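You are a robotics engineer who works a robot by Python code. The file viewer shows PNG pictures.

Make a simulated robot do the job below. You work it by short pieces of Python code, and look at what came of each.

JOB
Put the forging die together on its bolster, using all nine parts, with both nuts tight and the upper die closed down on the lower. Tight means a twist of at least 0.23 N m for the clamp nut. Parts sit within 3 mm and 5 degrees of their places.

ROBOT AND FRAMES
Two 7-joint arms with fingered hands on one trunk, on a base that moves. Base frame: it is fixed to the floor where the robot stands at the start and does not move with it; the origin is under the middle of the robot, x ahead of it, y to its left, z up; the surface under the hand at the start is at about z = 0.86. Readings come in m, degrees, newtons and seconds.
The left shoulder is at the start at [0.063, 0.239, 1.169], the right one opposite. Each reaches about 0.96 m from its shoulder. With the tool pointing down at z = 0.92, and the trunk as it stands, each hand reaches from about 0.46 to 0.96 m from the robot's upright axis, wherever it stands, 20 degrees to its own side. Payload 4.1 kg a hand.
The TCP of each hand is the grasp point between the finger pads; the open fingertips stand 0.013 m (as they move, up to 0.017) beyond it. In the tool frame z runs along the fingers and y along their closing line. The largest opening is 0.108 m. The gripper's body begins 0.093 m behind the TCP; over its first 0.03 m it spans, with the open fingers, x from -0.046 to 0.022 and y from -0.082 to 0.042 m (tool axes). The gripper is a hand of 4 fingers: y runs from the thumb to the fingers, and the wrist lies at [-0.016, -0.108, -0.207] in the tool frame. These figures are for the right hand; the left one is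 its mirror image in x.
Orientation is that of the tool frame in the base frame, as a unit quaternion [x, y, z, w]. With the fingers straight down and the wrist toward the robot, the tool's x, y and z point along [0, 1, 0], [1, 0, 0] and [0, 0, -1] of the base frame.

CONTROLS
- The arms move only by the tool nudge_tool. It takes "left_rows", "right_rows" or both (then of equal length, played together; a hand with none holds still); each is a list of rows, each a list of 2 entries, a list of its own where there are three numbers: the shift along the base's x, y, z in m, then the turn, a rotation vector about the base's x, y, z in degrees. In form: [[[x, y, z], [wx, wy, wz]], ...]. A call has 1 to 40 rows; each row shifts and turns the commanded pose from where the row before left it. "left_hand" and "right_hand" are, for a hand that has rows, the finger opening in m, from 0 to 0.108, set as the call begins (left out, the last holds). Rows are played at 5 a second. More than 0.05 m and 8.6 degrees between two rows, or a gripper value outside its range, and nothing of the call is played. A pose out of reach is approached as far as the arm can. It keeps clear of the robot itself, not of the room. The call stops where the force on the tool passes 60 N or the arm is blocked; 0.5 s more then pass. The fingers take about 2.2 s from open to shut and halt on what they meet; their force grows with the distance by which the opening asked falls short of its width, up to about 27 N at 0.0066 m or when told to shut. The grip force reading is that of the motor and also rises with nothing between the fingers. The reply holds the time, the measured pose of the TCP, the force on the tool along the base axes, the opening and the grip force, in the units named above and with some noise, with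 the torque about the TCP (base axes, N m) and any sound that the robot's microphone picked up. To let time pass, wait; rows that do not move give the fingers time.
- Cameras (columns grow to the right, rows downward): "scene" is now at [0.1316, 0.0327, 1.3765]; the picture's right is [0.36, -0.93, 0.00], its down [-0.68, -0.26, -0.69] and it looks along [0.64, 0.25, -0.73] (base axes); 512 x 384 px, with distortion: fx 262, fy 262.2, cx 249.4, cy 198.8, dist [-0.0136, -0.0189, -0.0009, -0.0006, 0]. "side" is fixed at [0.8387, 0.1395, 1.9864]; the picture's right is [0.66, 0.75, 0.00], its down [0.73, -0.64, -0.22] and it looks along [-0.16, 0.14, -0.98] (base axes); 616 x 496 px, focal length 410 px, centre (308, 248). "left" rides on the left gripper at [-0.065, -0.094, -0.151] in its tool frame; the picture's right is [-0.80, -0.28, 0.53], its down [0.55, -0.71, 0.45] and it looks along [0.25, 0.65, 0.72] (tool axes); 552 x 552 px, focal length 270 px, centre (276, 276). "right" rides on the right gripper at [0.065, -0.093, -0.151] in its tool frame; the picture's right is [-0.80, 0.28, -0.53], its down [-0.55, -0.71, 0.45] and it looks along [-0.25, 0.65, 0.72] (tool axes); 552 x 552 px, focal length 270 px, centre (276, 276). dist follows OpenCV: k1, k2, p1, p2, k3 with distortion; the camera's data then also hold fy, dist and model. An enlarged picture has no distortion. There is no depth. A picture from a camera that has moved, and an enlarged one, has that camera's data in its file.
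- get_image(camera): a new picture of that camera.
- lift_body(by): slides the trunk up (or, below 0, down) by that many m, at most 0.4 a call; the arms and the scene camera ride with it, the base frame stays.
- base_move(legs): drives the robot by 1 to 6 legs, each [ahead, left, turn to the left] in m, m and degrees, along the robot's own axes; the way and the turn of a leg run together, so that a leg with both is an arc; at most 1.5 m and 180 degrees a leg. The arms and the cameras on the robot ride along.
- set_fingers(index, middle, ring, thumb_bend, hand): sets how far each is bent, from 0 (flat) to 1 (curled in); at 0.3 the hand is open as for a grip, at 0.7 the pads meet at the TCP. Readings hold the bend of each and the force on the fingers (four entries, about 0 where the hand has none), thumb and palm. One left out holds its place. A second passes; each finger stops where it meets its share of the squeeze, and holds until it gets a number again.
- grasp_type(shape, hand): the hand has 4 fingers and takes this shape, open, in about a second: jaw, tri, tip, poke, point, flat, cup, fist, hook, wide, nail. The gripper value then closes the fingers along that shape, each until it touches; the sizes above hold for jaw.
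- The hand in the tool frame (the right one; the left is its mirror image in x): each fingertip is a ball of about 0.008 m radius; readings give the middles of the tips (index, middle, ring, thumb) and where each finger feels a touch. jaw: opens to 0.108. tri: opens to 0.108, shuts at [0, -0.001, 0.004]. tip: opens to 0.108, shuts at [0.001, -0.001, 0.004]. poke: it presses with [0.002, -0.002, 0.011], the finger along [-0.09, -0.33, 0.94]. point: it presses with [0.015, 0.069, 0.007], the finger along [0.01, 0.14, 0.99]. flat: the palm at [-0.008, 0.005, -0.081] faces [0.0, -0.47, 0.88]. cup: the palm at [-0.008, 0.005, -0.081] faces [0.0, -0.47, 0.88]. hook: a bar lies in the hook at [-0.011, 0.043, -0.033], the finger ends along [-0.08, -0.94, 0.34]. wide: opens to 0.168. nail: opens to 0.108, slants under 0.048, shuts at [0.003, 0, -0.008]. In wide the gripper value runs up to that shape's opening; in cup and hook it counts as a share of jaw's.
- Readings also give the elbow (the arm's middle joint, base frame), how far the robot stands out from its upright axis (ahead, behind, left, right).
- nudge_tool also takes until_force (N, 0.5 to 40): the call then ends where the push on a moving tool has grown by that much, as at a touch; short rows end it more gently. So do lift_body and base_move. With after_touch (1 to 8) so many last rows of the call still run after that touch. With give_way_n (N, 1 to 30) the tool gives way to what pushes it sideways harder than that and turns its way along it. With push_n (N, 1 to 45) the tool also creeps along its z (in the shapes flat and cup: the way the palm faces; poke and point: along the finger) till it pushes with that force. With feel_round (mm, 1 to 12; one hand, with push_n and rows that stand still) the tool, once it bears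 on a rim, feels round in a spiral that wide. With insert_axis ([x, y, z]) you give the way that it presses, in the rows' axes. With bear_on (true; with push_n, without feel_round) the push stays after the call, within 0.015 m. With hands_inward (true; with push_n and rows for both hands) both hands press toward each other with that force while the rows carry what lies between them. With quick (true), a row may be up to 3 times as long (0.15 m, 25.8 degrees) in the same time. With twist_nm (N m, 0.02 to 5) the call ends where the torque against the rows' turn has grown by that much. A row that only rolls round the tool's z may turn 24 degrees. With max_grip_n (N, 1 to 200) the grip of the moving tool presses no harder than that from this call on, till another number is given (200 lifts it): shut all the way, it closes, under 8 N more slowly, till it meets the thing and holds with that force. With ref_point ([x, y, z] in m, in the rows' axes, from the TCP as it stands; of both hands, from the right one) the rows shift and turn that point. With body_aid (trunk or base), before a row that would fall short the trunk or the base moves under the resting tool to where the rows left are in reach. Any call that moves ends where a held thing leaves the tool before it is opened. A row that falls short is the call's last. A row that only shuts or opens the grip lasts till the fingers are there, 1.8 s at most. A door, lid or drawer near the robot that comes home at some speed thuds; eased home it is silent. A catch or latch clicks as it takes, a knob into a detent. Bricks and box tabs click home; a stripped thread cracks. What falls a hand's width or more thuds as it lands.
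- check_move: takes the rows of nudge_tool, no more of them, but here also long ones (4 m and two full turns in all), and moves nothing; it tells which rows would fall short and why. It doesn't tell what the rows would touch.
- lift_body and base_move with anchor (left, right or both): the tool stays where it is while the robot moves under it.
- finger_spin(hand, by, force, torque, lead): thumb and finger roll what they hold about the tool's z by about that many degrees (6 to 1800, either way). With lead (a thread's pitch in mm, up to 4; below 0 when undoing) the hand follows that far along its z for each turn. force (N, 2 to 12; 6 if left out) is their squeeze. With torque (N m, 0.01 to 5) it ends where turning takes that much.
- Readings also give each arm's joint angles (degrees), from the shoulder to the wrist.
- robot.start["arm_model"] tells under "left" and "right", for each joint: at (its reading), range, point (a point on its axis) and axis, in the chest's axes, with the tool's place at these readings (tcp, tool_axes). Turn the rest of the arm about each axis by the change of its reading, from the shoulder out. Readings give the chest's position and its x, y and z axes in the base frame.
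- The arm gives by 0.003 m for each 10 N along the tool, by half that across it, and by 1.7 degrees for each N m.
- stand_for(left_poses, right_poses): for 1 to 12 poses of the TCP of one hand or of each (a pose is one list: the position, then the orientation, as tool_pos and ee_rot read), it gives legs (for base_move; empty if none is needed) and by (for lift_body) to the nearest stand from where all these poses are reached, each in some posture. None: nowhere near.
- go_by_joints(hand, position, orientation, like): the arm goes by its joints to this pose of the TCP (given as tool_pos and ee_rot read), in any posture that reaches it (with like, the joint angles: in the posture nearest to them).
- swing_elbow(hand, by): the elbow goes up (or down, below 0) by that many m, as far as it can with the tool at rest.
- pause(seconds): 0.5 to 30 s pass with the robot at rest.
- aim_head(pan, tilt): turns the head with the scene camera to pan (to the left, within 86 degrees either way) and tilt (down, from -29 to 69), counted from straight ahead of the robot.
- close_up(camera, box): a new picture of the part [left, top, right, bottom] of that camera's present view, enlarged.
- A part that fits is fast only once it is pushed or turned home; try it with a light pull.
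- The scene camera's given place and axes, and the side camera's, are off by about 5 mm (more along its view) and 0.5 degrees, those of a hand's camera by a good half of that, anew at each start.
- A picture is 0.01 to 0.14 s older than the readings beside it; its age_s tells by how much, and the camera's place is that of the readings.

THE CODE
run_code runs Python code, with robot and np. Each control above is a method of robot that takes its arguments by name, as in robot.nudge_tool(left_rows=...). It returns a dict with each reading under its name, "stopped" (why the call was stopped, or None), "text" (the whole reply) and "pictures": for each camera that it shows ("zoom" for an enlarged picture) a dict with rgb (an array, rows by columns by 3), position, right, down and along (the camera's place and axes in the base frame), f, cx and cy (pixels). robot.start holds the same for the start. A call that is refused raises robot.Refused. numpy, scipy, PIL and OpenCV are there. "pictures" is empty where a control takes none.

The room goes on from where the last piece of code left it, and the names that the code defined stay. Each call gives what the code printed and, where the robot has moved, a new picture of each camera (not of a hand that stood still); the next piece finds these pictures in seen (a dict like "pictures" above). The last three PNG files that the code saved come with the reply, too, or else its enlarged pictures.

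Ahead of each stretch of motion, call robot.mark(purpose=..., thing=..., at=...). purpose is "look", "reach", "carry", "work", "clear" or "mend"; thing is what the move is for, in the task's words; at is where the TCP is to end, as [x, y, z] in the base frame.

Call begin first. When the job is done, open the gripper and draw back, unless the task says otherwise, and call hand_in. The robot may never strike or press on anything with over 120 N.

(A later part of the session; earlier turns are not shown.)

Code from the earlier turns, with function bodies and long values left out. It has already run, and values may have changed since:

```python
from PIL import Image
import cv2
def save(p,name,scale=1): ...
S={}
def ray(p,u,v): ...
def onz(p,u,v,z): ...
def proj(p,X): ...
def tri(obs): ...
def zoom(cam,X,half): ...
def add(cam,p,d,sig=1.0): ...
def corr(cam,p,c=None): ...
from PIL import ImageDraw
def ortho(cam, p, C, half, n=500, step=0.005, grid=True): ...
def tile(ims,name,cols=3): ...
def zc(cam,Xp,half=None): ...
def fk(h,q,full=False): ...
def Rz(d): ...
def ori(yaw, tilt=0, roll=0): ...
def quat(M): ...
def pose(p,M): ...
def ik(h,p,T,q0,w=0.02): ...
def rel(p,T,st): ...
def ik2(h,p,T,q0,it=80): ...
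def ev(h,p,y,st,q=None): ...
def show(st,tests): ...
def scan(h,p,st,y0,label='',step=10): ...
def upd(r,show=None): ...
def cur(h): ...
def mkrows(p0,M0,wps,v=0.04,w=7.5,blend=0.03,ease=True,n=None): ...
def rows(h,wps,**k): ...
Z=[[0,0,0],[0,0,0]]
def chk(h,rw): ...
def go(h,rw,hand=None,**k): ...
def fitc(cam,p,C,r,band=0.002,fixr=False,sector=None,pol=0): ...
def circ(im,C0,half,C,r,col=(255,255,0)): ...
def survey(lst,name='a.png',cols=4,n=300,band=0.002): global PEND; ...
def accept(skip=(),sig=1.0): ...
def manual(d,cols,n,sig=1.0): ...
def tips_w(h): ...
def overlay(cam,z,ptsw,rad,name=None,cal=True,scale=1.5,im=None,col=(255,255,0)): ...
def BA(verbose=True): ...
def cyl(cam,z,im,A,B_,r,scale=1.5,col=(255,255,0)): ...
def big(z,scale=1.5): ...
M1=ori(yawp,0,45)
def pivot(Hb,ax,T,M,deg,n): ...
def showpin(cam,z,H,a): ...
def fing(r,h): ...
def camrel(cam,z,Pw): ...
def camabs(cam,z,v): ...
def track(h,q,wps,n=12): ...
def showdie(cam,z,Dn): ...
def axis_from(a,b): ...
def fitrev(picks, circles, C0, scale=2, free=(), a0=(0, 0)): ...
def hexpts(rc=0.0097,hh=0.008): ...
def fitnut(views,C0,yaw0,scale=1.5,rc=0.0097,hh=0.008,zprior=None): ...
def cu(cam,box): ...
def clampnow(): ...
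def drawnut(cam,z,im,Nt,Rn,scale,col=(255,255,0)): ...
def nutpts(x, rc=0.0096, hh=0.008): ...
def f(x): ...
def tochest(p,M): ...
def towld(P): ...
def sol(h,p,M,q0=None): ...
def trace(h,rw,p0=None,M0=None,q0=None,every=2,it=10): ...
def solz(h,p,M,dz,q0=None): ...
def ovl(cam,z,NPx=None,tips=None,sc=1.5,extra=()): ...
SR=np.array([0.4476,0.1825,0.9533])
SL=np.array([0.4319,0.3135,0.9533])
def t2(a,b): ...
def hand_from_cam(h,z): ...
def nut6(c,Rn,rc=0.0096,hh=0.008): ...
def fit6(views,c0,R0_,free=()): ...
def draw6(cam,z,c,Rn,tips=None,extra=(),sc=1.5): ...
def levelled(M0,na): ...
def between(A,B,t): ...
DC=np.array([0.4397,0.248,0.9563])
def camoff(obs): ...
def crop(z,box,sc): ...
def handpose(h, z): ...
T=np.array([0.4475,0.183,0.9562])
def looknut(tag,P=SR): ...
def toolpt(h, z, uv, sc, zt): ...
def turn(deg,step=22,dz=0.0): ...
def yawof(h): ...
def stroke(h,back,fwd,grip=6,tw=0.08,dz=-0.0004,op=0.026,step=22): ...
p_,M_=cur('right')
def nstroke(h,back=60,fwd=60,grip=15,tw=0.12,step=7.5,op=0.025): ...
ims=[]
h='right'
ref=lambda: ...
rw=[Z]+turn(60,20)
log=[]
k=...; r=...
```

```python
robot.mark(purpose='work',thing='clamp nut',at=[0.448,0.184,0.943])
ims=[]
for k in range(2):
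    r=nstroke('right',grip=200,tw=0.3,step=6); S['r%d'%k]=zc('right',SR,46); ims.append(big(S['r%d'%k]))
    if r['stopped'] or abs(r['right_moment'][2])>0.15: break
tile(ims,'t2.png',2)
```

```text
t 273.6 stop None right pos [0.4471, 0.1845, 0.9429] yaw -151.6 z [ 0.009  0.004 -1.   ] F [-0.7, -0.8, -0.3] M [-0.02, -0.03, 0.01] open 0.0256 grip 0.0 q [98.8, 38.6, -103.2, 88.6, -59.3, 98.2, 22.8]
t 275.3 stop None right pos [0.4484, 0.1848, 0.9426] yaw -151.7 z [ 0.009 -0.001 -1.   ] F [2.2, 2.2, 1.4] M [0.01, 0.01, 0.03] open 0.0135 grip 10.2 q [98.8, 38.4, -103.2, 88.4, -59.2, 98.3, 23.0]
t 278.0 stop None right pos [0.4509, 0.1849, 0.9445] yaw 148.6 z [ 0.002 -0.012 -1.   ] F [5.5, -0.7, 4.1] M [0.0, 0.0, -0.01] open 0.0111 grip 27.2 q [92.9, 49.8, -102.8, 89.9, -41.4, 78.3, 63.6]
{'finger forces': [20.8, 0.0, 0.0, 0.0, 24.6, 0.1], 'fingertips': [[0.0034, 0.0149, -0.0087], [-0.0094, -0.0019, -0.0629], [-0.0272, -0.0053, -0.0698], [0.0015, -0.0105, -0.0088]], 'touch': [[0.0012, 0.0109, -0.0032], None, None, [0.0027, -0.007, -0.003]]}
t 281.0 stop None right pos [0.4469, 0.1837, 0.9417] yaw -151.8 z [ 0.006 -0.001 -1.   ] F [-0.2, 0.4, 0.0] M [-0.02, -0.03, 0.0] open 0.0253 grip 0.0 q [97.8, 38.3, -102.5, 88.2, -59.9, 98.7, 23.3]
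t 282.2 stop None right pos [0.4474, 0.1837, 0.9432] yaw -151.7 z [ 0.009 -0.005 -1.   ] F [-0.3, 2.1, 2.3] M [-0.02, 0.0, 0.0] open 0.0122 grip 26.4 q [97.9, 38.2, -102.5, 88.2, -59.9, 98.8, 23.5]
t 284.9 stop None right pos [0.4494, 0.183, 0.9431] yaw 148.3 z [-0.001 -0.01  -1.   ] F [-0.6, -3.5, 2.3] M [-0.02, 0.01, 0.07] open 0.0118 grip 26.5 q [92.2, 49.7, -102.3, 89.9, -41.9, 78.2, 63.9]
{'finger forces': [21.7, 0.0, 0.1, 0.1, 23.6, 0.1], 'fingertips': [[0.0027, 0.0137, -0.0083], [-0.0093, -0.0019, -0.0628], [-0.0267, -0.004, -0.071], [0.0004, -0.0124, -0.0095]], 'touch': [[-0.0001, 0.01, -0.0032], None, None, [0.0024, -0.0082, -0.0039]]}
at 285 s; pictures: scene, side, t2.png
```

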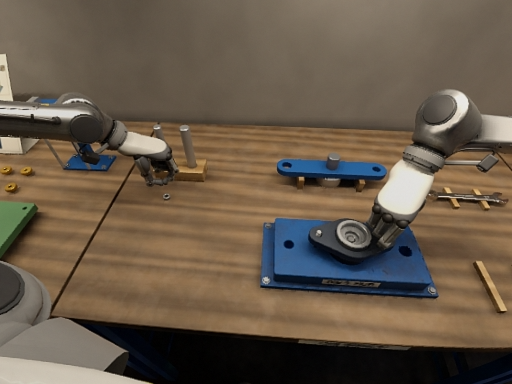

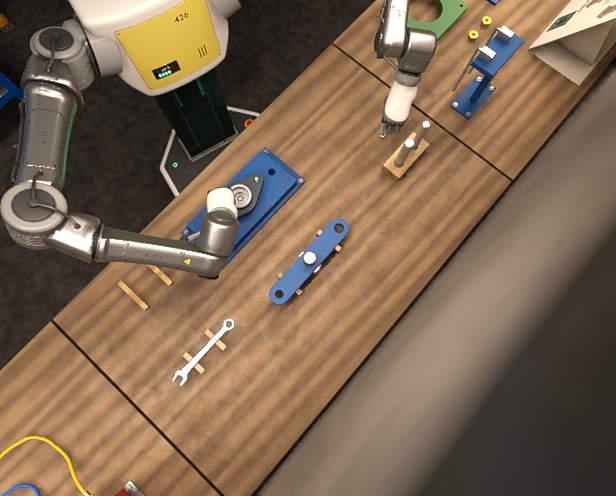

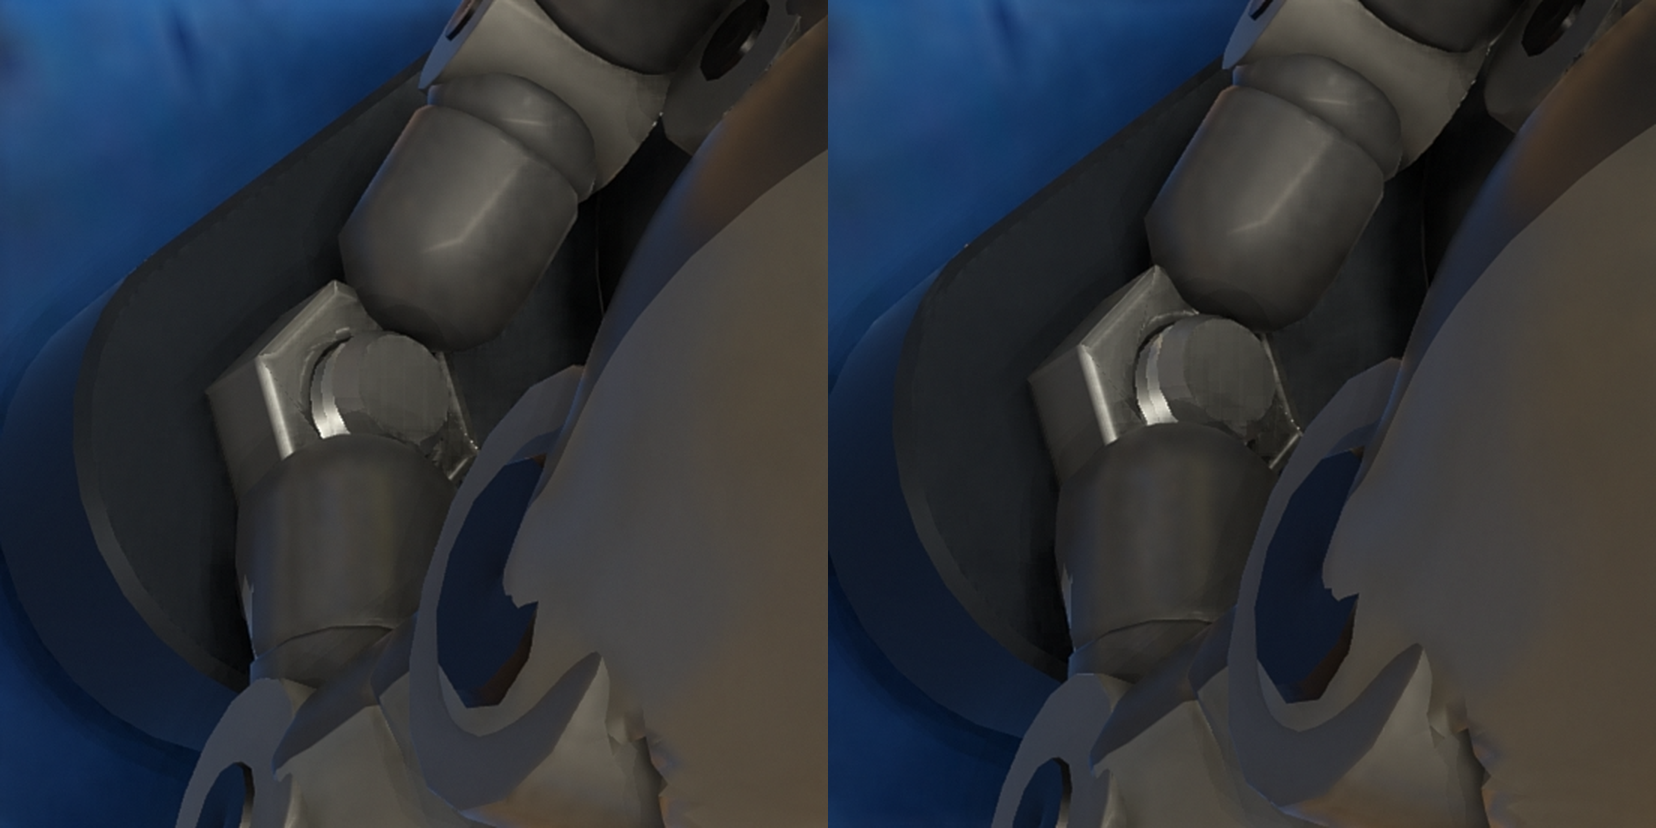

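```python
S['s_c']=zc('scene',SL+[0,-0.015,-0.01],30); S['s_s']=zc('side',SL+[0,-0.03,-0.01],40)
ex=[(SL,0.004),(SL-[0,0,0.0115],0.018),(DC,0.031)]
tile([ovl('scene',S['s_c'],extra=ex),ovl('side',S['s_s'],extra=ex)],'t1.png',2)
# earlier pictures for comparison
tile([ovl('side',S['b_s'],extra=ex),ovl('side',S['a_s'],extra=ex)],'t2.png',2)
```

```text
at 285 s; pictures: t1.png, t2.png
```

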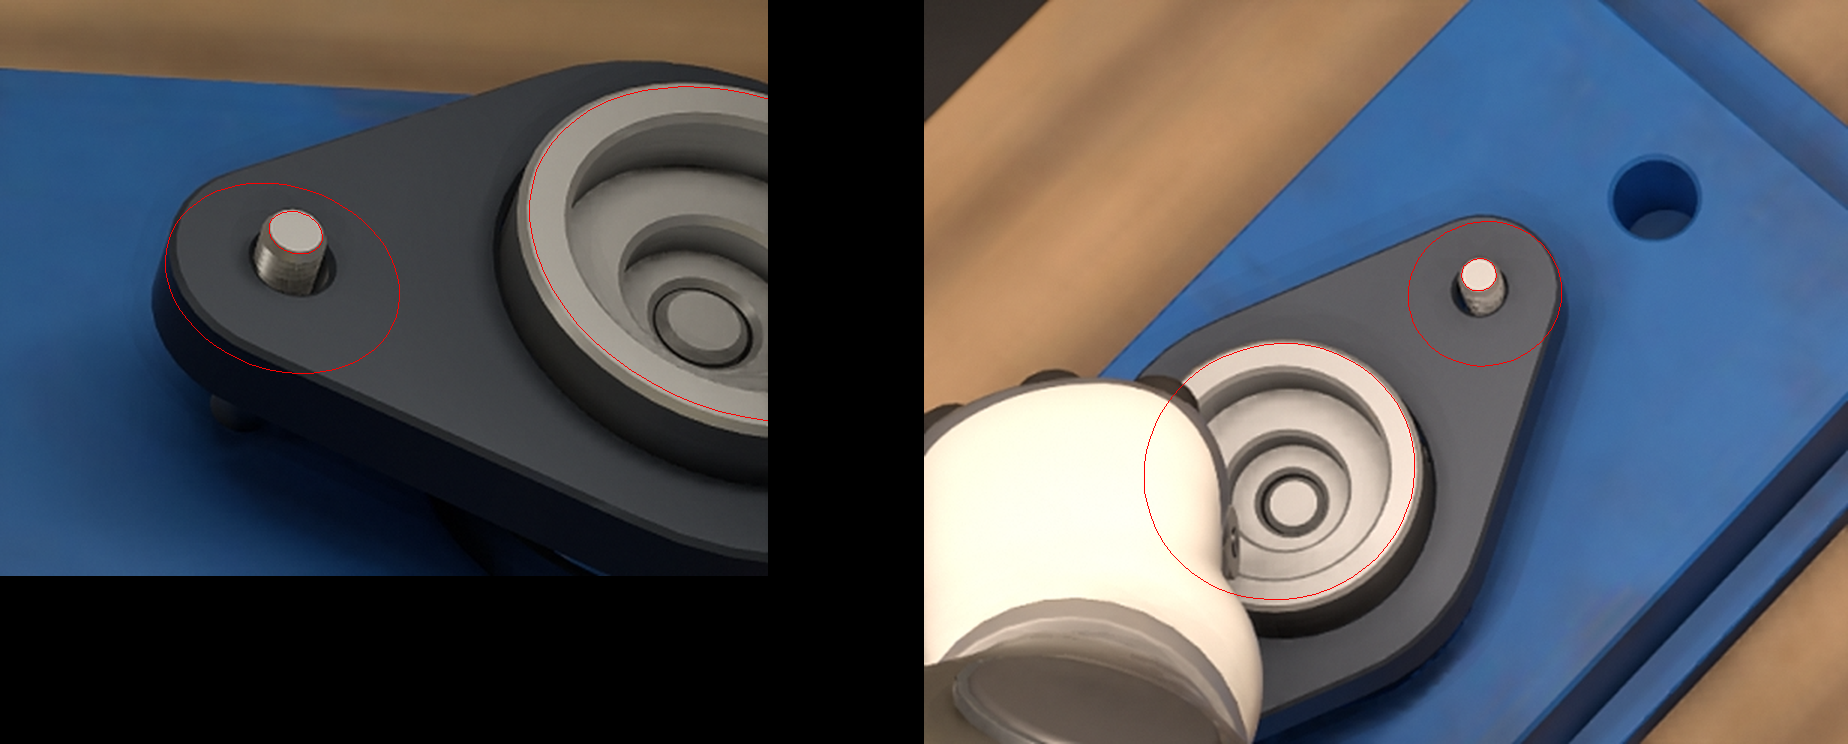

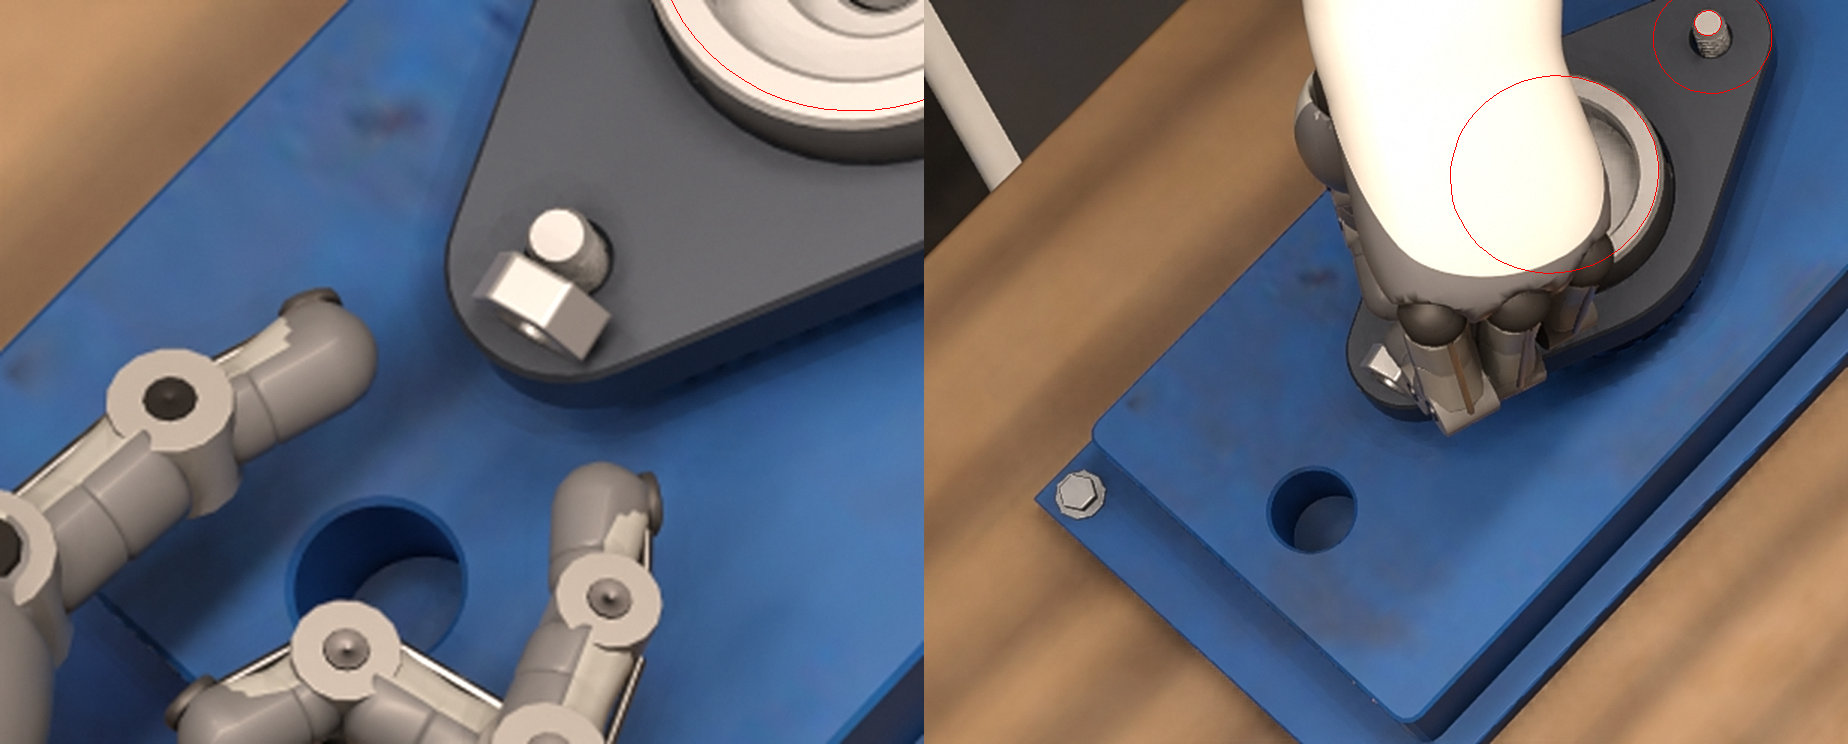

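```python
h='right'
robot.mark(purpose='mend',thing='clamp nut',at=[0.447,0.183,0.954])
rw=[Z,[[0,0,0.004],[0,0,3]],[[0,0,0.008],[0,0,12]],[[0,0,0.006],[0,0,12]],[[0,0,0.002],[0,0,4]]]
r=go(h,rw,hand=0.027)
r=upd(robot.grasp_type(shape='tip',hand=h),h)
p_,M_=cur(h); M1=ori(148.5); T=np.array([0.4468,0.183,0.957])-M1@np.array([0.0003,-0.001,0])
r=go(h,[Z]*5+rows(h,[(T,M1)],w=9)+[Z],hand=0.026); fing(r,h)
S['t1']=zc('right',SR,46); big(S['t1']).save('t2.png')
for d in (262,275,285): print(d,robot.check_move(right_rows=turn(d))['text'].split('\n')[0])
```

```text
Traceback (most recent call last):
  File "code129", line 4, in <module>
    r=go(h,rw,hand=0.027)
  File "code19", line 43, in go
    return upd(robot.nudge_tool(**a,**k),h)
               ~~~~~~~~~~~~~~~~^^^^^^^^^
Refused: row 3 steps farther than a row can; nothing moved
at 285 s; pictures: scene, side
```

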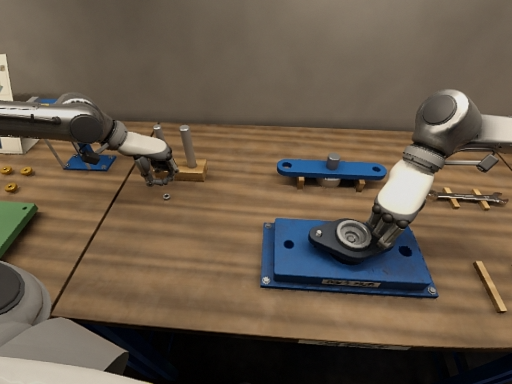

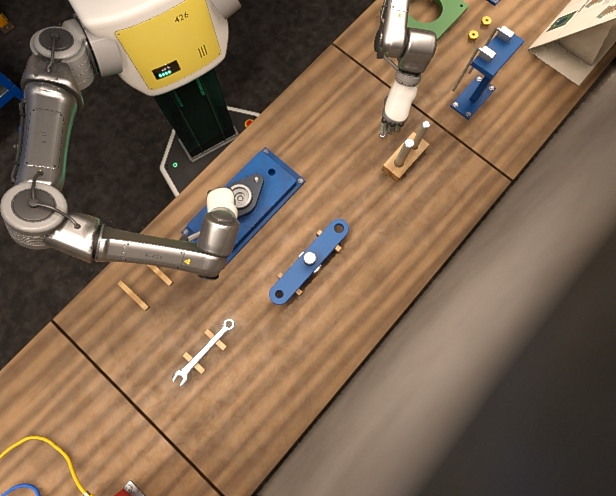

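```python
h='right'
robot.mark(purpose='mend',thing='clamp nut',at=[0.447,0.183,0.954])
r=go(h,turn(60,12),ref_point=ref(),max_grip_n=12)
r=go(h,[Z,[[0,0,0.004],[0,0,0]],[[0,0,0.008],[0,0,0]],[[0,0,0.006],[0,0,0]]],hand=0.027)
r=upd(robot.grasp_type(shape='tip',hand=h),h)
p_,M_=cur(h); T=np.array([0.4468,0.1828,0.9565])-M_@np.array([0.0003,-0.001,0]); 
r=go(h,[Z]*5+rows(h,[(T,M_)])+[Z],hand=0.026); fing(r,h)
S['t1']=zc('right',SR,46); S['t1c']=zc('scene',SL+[0,-0.015,-0.01],30); tile([big(S['t1']),ovl('scene',S['t1c'],extra=ex)],'t2.png',2)
for d in (200,214,225): print(d,robot.check_move(right_rows=turn(d))['text'].split('\n')[0])
```

```text
t 286.6 stop None right pos [0.447, 0.1846, 0.9432] yaw -151.8 z [ 0.005  0.001 -1.   ] F [-2.8, 0.1, 1.7] M [0.01, -0.03, -0.03] open 0.0123 grip 12.2 q [97.8, 38.5, -102.1, 88.2, -59.9, 98.9, 23.2]
t 288.7 stop None right pos [0.4478, 0.1843, 0.9587] yaw -151.8 z [ 0.007  0.    -1.   ] F [-0.6, 1.2, -0.2] M [0.03, 0.02, 0.02] open 0.0276 grip 0.1 q [99.0, 39.1, -101.4, 88.7, -59.0, 100.2, 23.5]
t 289.6 stop None right pos [0.4478, 0.184, 0.9599] yaw -151.6 z [ 0.007  0.    -1.   ] F [-0.1, 0.5, 0.5] M [0.0, 0.01, -0.04] open 0.1014 grip 0.0 q [99.0, 39.1, -101.4, 88.5, -59.0, 100.3, 23.3]
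t 293.1 stop None right pos [0.4458, 0.1822, 0.9574] yaw -151.6 z [ 0.007  0.    -1.   ] F [0.8, -0.4, -0.8] M [0.02, 0.03, 0.04] open 0.0262 grip 0.2 q [98.7, 39.2, -101.6, 88.9, -59.3, 99.9, 23.5]
{'finger forces': [0.1, 0.0, 0.0, 0.0, 0.0, 0.1], 'fingertips': [[0.0005, 0.0202, 0.0033], [-0.0088, -0.0037, -0.05], [-0.0263, -0.0079, -0.0587], [-0.0009, -0.022, 0.0028]]}
200 every row is in reach
214 every row is in reach
225 every row is in reach
at 293 s; pictures: scene, right, side, t2.png
```

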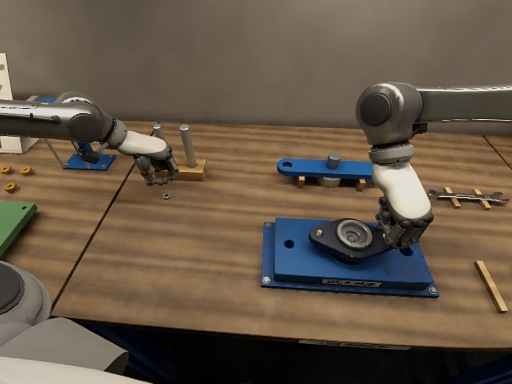

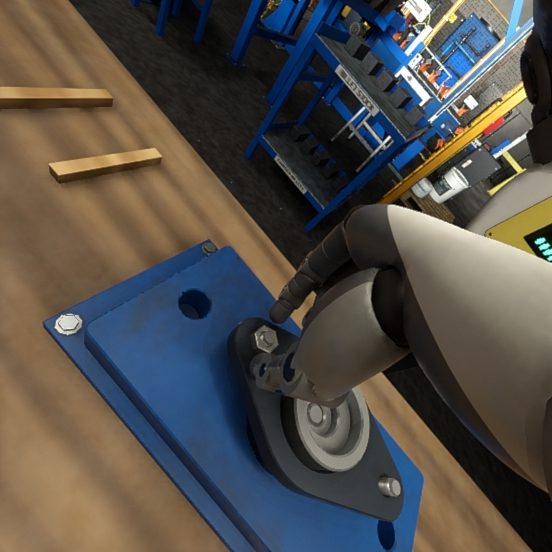

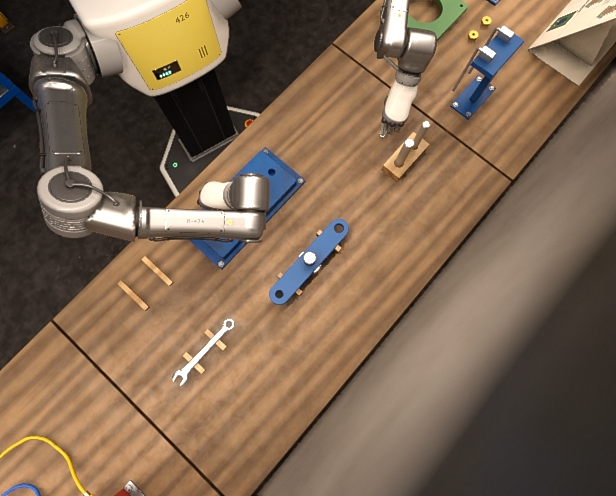

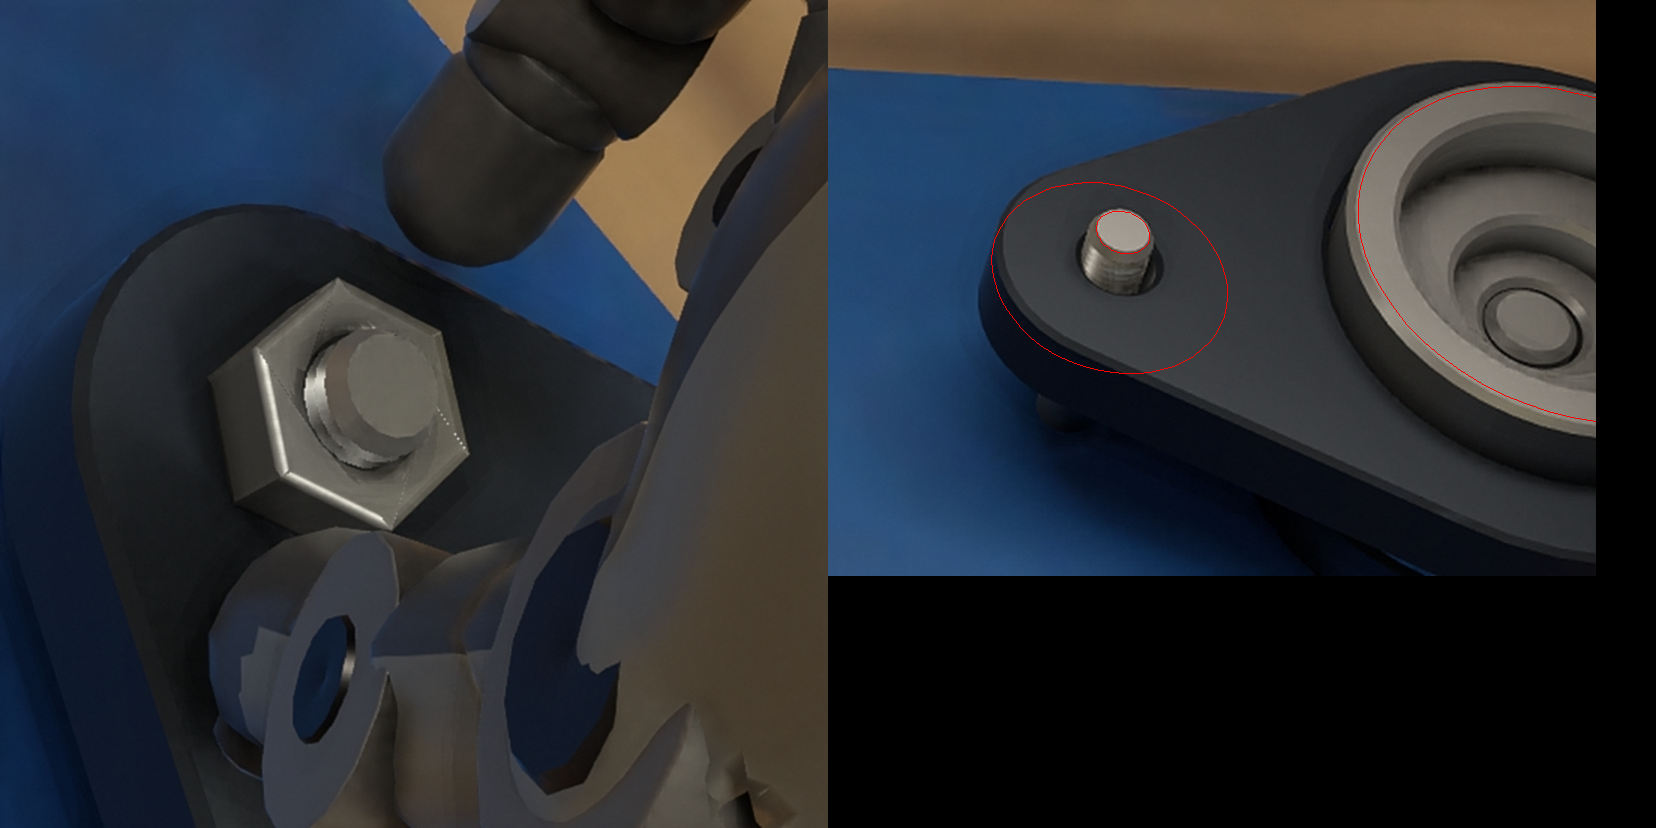

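```python
S['t_L']=zc('right',SL,46); S['t_s']=zc('side',SL,20)
def rings(cam,z,P,off,hs,rad=0.0068,sc=1.5):
    q=corr(cam,z); im=big(z,sc); d=ImageDraw.Draw(im); t=np.linspace(0,6.283,60)
    for hh,rr,col in [(0,0.004,(255,0,0))]+[(h_,rad,c_) for h_,c_ in zip(hs,((0,255,0),(255,255,0),(0,255,255)))]:
        c_=P+off-[0,0,hh]; u=proj(q,np.c_[c_[0]+rr*np.cos(t),c_[1]+rr*np.sin(t),0*t+c_[2]])*sc-.5; d.line([tuple(a) for a in u],fill=col)
    return im
def offto(cam,z,P,uv,sc=1.5):
    o,d=ray(corr(cam,z),uv[0]/sc,uv[1]/sc); return o+d*((P-o)@d)-P
tile([rings('right',S['f_L'],SL,offto('right',S['f_L'],SL,(394,407)),(0.0115,0.0075)),rings('right',S['t_L'],SL,np.zeros(3),(0.0115,0.0075))],'t1.png',2)
```

```text
at 293 s; pictures: t1.png
```

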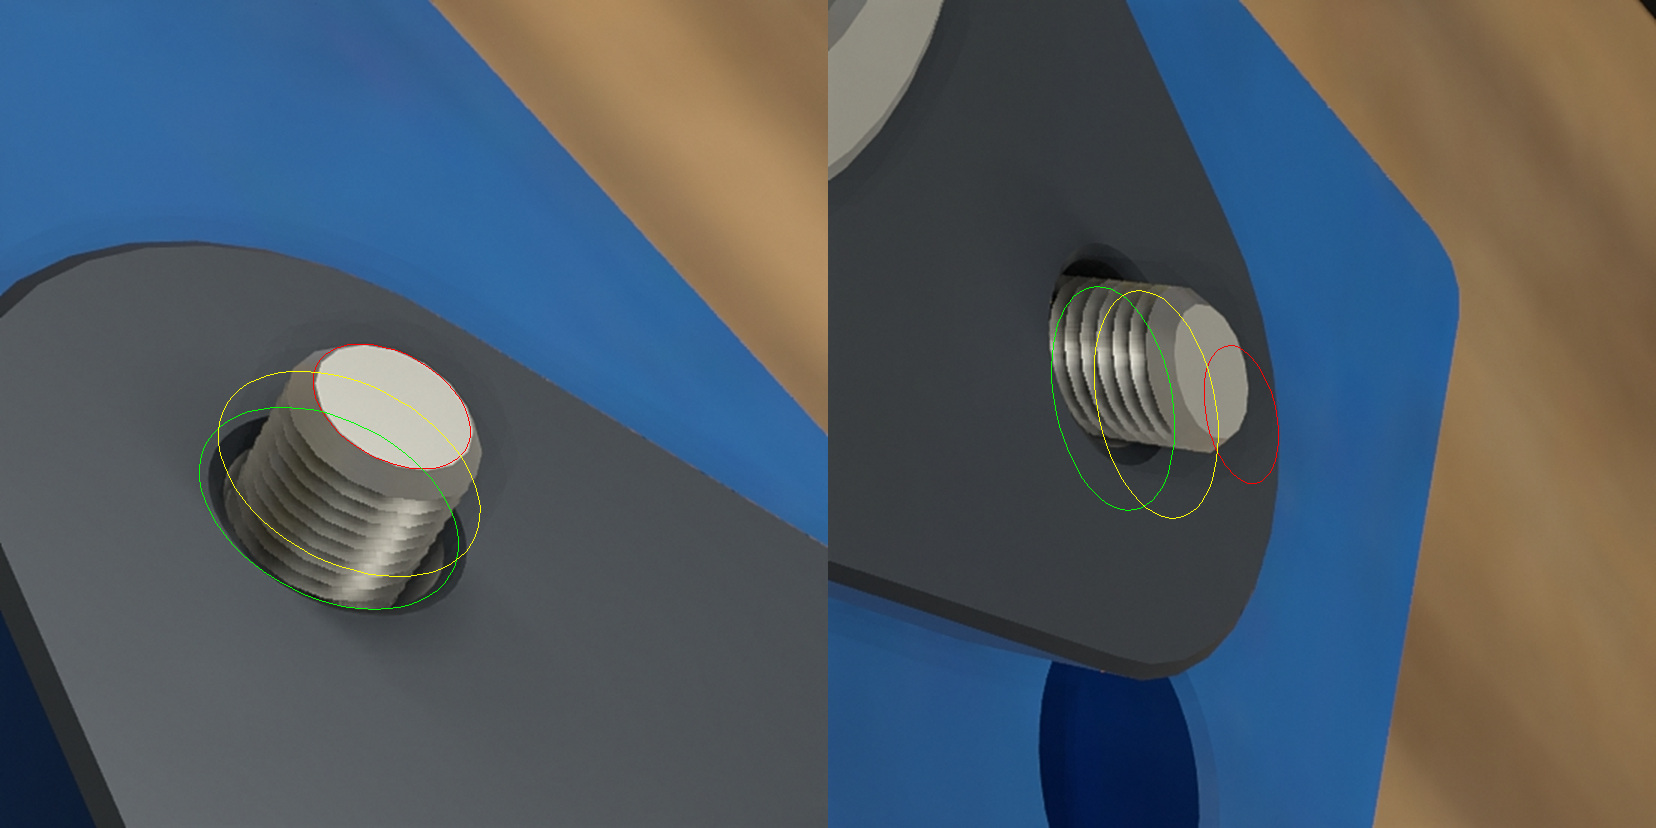

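```python
a=S['s_c']['rgb'].astype(float); b=S['t1c']['rgb'].astype(float)
tile([crop(S['s_c'],(90,100,290,300),4),crop(S['t1c'],(90,100,290,300),4)],'t1.png',2)
def shift(a,b,box):
    A=cv2.cvtColor(a[box[1]:box[3],box[0]:box[2]].astype(np.float32),cv2.COLOR_RGB2GRAY); B=cv2.cvtColor(b[box[1]:box[3],box[0]:box[2]].astype(np.float32),cv2.COLOR_RGB2GRAY)
    W=np.eye(2,3,dtype=np.float32); cv2.findTransformECC(A,B,W,cv2.MOTION_TRANSLATION,(3,100,1e-6),None,3); return W[:,2]
print('stud top',shift(a,b,(175,135,220,170)),'clamp edge',shift(a,b,(95,110,165,190)),'die',shift(a,b,(400,100,500,250)))
print([k for k in S if 'c' in k][-60:])
```

```text
stud top [-0.5818 -0.249 ] clamp edge [-1.2936 -0.3589] die [1.4195 0.5097]
['disc', 'sc_ej', 'sc_cl', 'sc_pil', 'f_c', 'r_cl', 'cn', 'a_c', 'b_c', 'c_r', 'c_c', 'c_s', 'd_c', 'e_c', 'g_c', 'i_c', 'j_c', 'l1c', 'n1c', 's_c', 't1c']
at 293 s; pictures: t1.png
```

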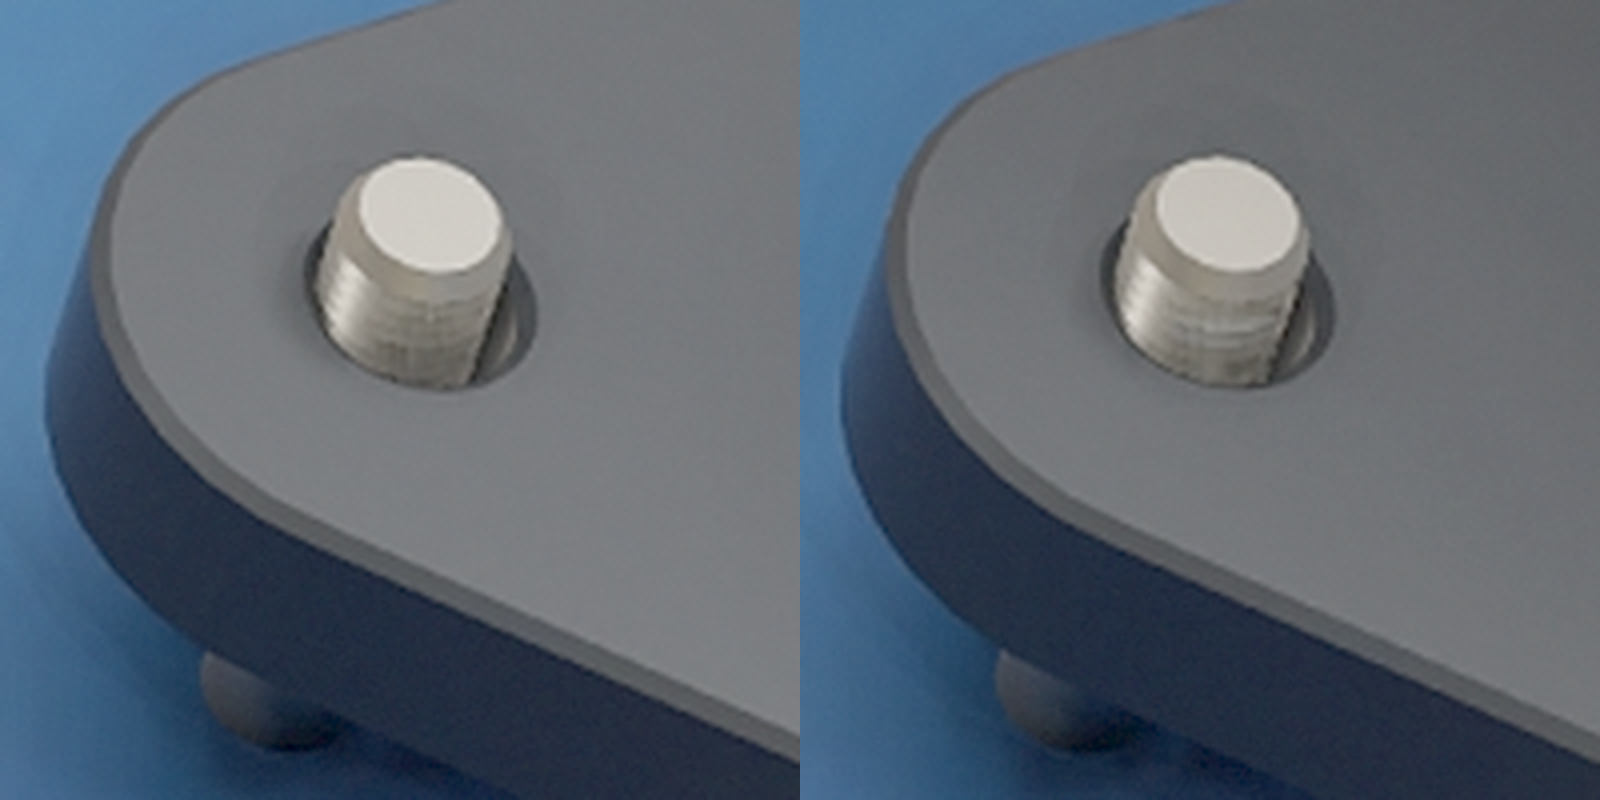

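```python
def reltri(obs,P):
    A=np.zeros((3,3));b=np.zeros(3);L=[]
    for cam,z,uvref,uv,sc in obs:
        q=corr(cam,z); off=offto(cam,z,P,uvref,sc); o,d=ray(q,uv[0]/sc,uv[1]/sc); o=o-off; M=np.eye(3)-np.outer(d,d); A+=M;b+=M@o;L.append((o,M))
    X_=np.linalg.solve(A,b); print(np.round((X_-P)*1000,2),[round(np.linalg.norm(M@(X_-o))*1000,2) for o,M in L]); return X_
reltri([('scene',S['t1c'],(197,153.3),(194.5,173.3),1),('right',S['t_L'],(383,373),(284,353),1.5)],SL)
S['t_D']=zc('right',DC,80); S['t_Dc']=zc('scene',DC-[0,0,0.02],55)
def gam(z,sc=1.5,g=0.6):
    a=255*(z['rgb']/255.)**g; return Image.fromarray(a.astype(np.uint8)).resize((int(a.shape[1]*sc),int(a.shape[0]*sc)),Image.LANCZOS)
tile([gam(S['t_D']),gam(S['t_s'])],'t1.png',2); gam(S['t_Dc'],3).save('t2.png')
```

```text
[ 0.31 -0.99 -8.11] [np.float64(0.08), np.float64(0.08)]
at 293 s; pictures: t1.png, t2.png
```

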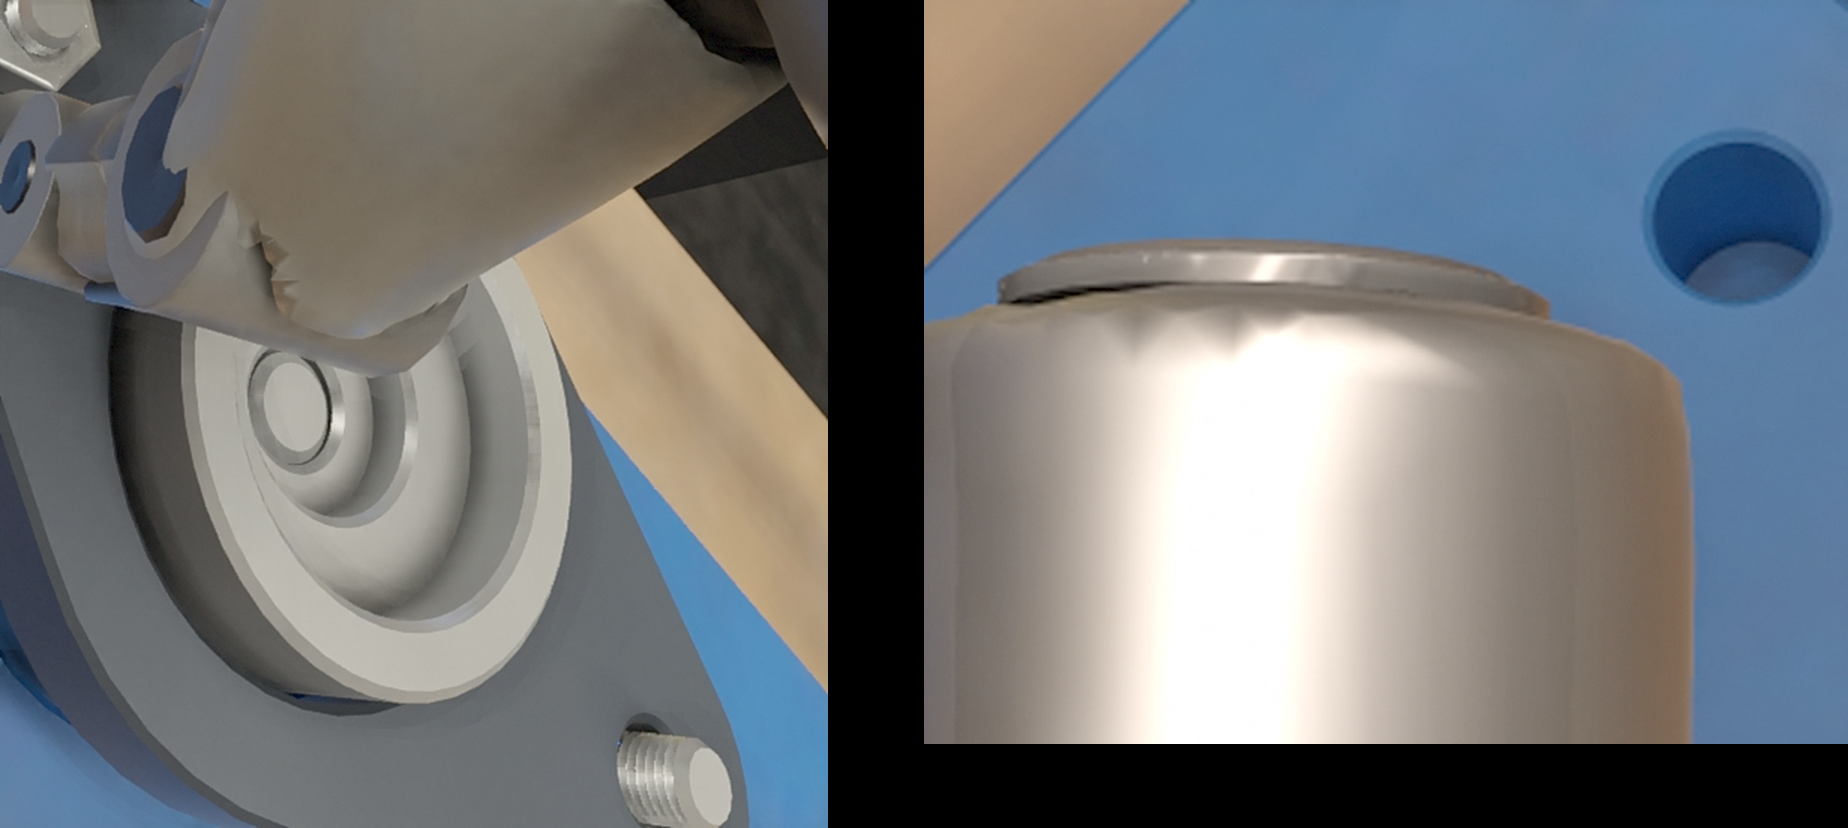

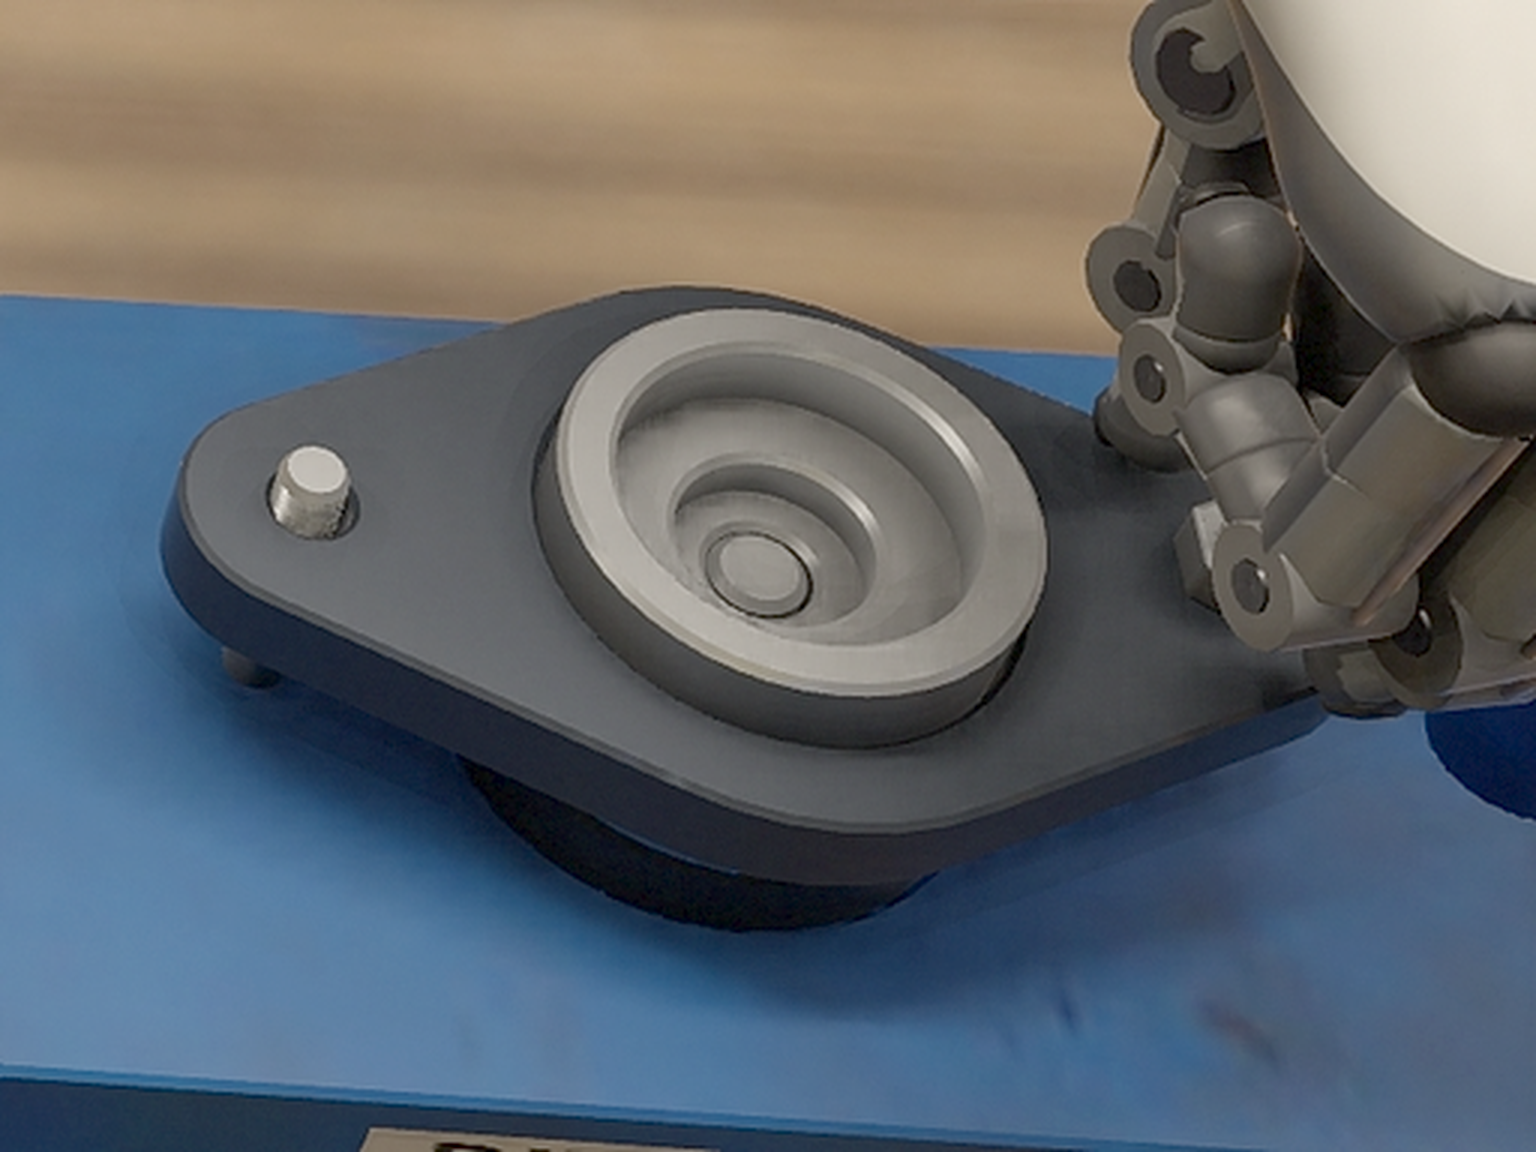

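```python
p,M=handpose('right',S['t1']); t=toolpt('right',S['t1'],(391,385),1.5,p[2]-0.954); print(p,t)
d=M@np.array([t[0]-0.0003,t[1]+0.0008,0]); print(d)
robot.mark(purpose='mend',thing='clamp nut',at=[0.447,0.183,0.954])
r=go(h,[[[d[0]*.7,d[1]*.7,-0.001],[0,0,0]]]+[[[0,0,-0.001],[0,0,0]]]*6,until_force=2.0); fing(r,h)
r=go(h,[Z],hand=0.0,max_grip_n=5); fing(r,h); S['u0']=zc('right',SR,46)
r=go(h,turn(210,18,dz=0.0003)); fing(r,h)
S['u1']=zc('right',SR,46); S['u1c']=zc('scene',SL+[0,-0.015,-0.01],30); tile([big(S['u0'],1.2),big(S['u1'],1.2),ovl('scene',S['u1c'],extra=ex,sc=1.2)],'t2.png',3)
```

```text
[0.4441 0.1814 0.9562] [ 0.0013 -0.0007  0.0022]
[ 0.0004 -0.001   0.    ]
t 294.6 stop stopped in row 5 (right hand): the force on the tool changed by as much as was asked; the commanded pose now lies on the row's line, as far along as the tool got right pos [0.4445, 0.1818, 0.9545] yaw -151.6 z [ 0.009 -0.001 -1.   ] F [0.5, 0.3, -1.0] M [-0.02, 0.01, 0.01] open 0.026 grip 0.1 q [98.5, 39.4, -101.6, 89.1, -59.5, 99.7, 23.6]
{'finger forces': [0.0, 0.0, 0.1, 0.0, 0.0, 0.1], 'fingertips': [[0.0005, 0.0202, 0.0033], [-0.0088, -0.0037, -0.05], [-0.0263, -0.0079, -0.0587], [-0.0013, -0.021, 0.0033]]}
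t 296.1 stop None right pos [0.4445, 0.182, 0.9546] yaw -151.7 z [ 0.004 -0.    -1.   ] F [-0.3, -0.2, 0.8] M [0.03, -0.02, 0.03] open 0.0136 grip 5.3 q [98.5, 39.3, -101.6, 89.1, -59.5, 99.7, 23.5]
{'mean force': [-0.08, 0.1, 0.39], 'finger forces': [4.5, 0.1, 0.0, 0.0, 4.7, 0.1], 'fingertips': [[0.0023, 0.0114, 0.0043], [-0.0089, -0.0039, -0.0548], [-0.0263, -0.0079, -0.0656], [-0.0003, -0.0174, 0.0032]], 'touch': [[0.0003, 0.0071, 0.0047], None, None, [-0.0005, -0.0095, 0.0049]]}
t 299.6 stop None right pos [0.446, 0.1824, 0.9564] yaw 58.9 z [-0.009 -0.004 -1.   ] F [3.2, 3.6, 2.8] M [0.01, -0.03, 0.0] open 0.0119 grip 5.0 q [133.5, 44.5, -147.1, 117.5, -132.4, -12.4, -111.7]
{'finger forces': [7.6, 0.0, 0.0, 0.0, 2.5, 0.1], 'fingertips': [[0.0011, 0.014, 0.0048], [-0.009, -0.0031, -0.0621], [-0.0274, -0.0047, -0.07], [0.0005, -0.0138, 0.003]], 'touch': [[0.0009, 0.0095, 0.0054], None, None, [0.0, -0.0075, 0.0063]]}
at 300 s; pictures: scene, right, side, t2.png
```

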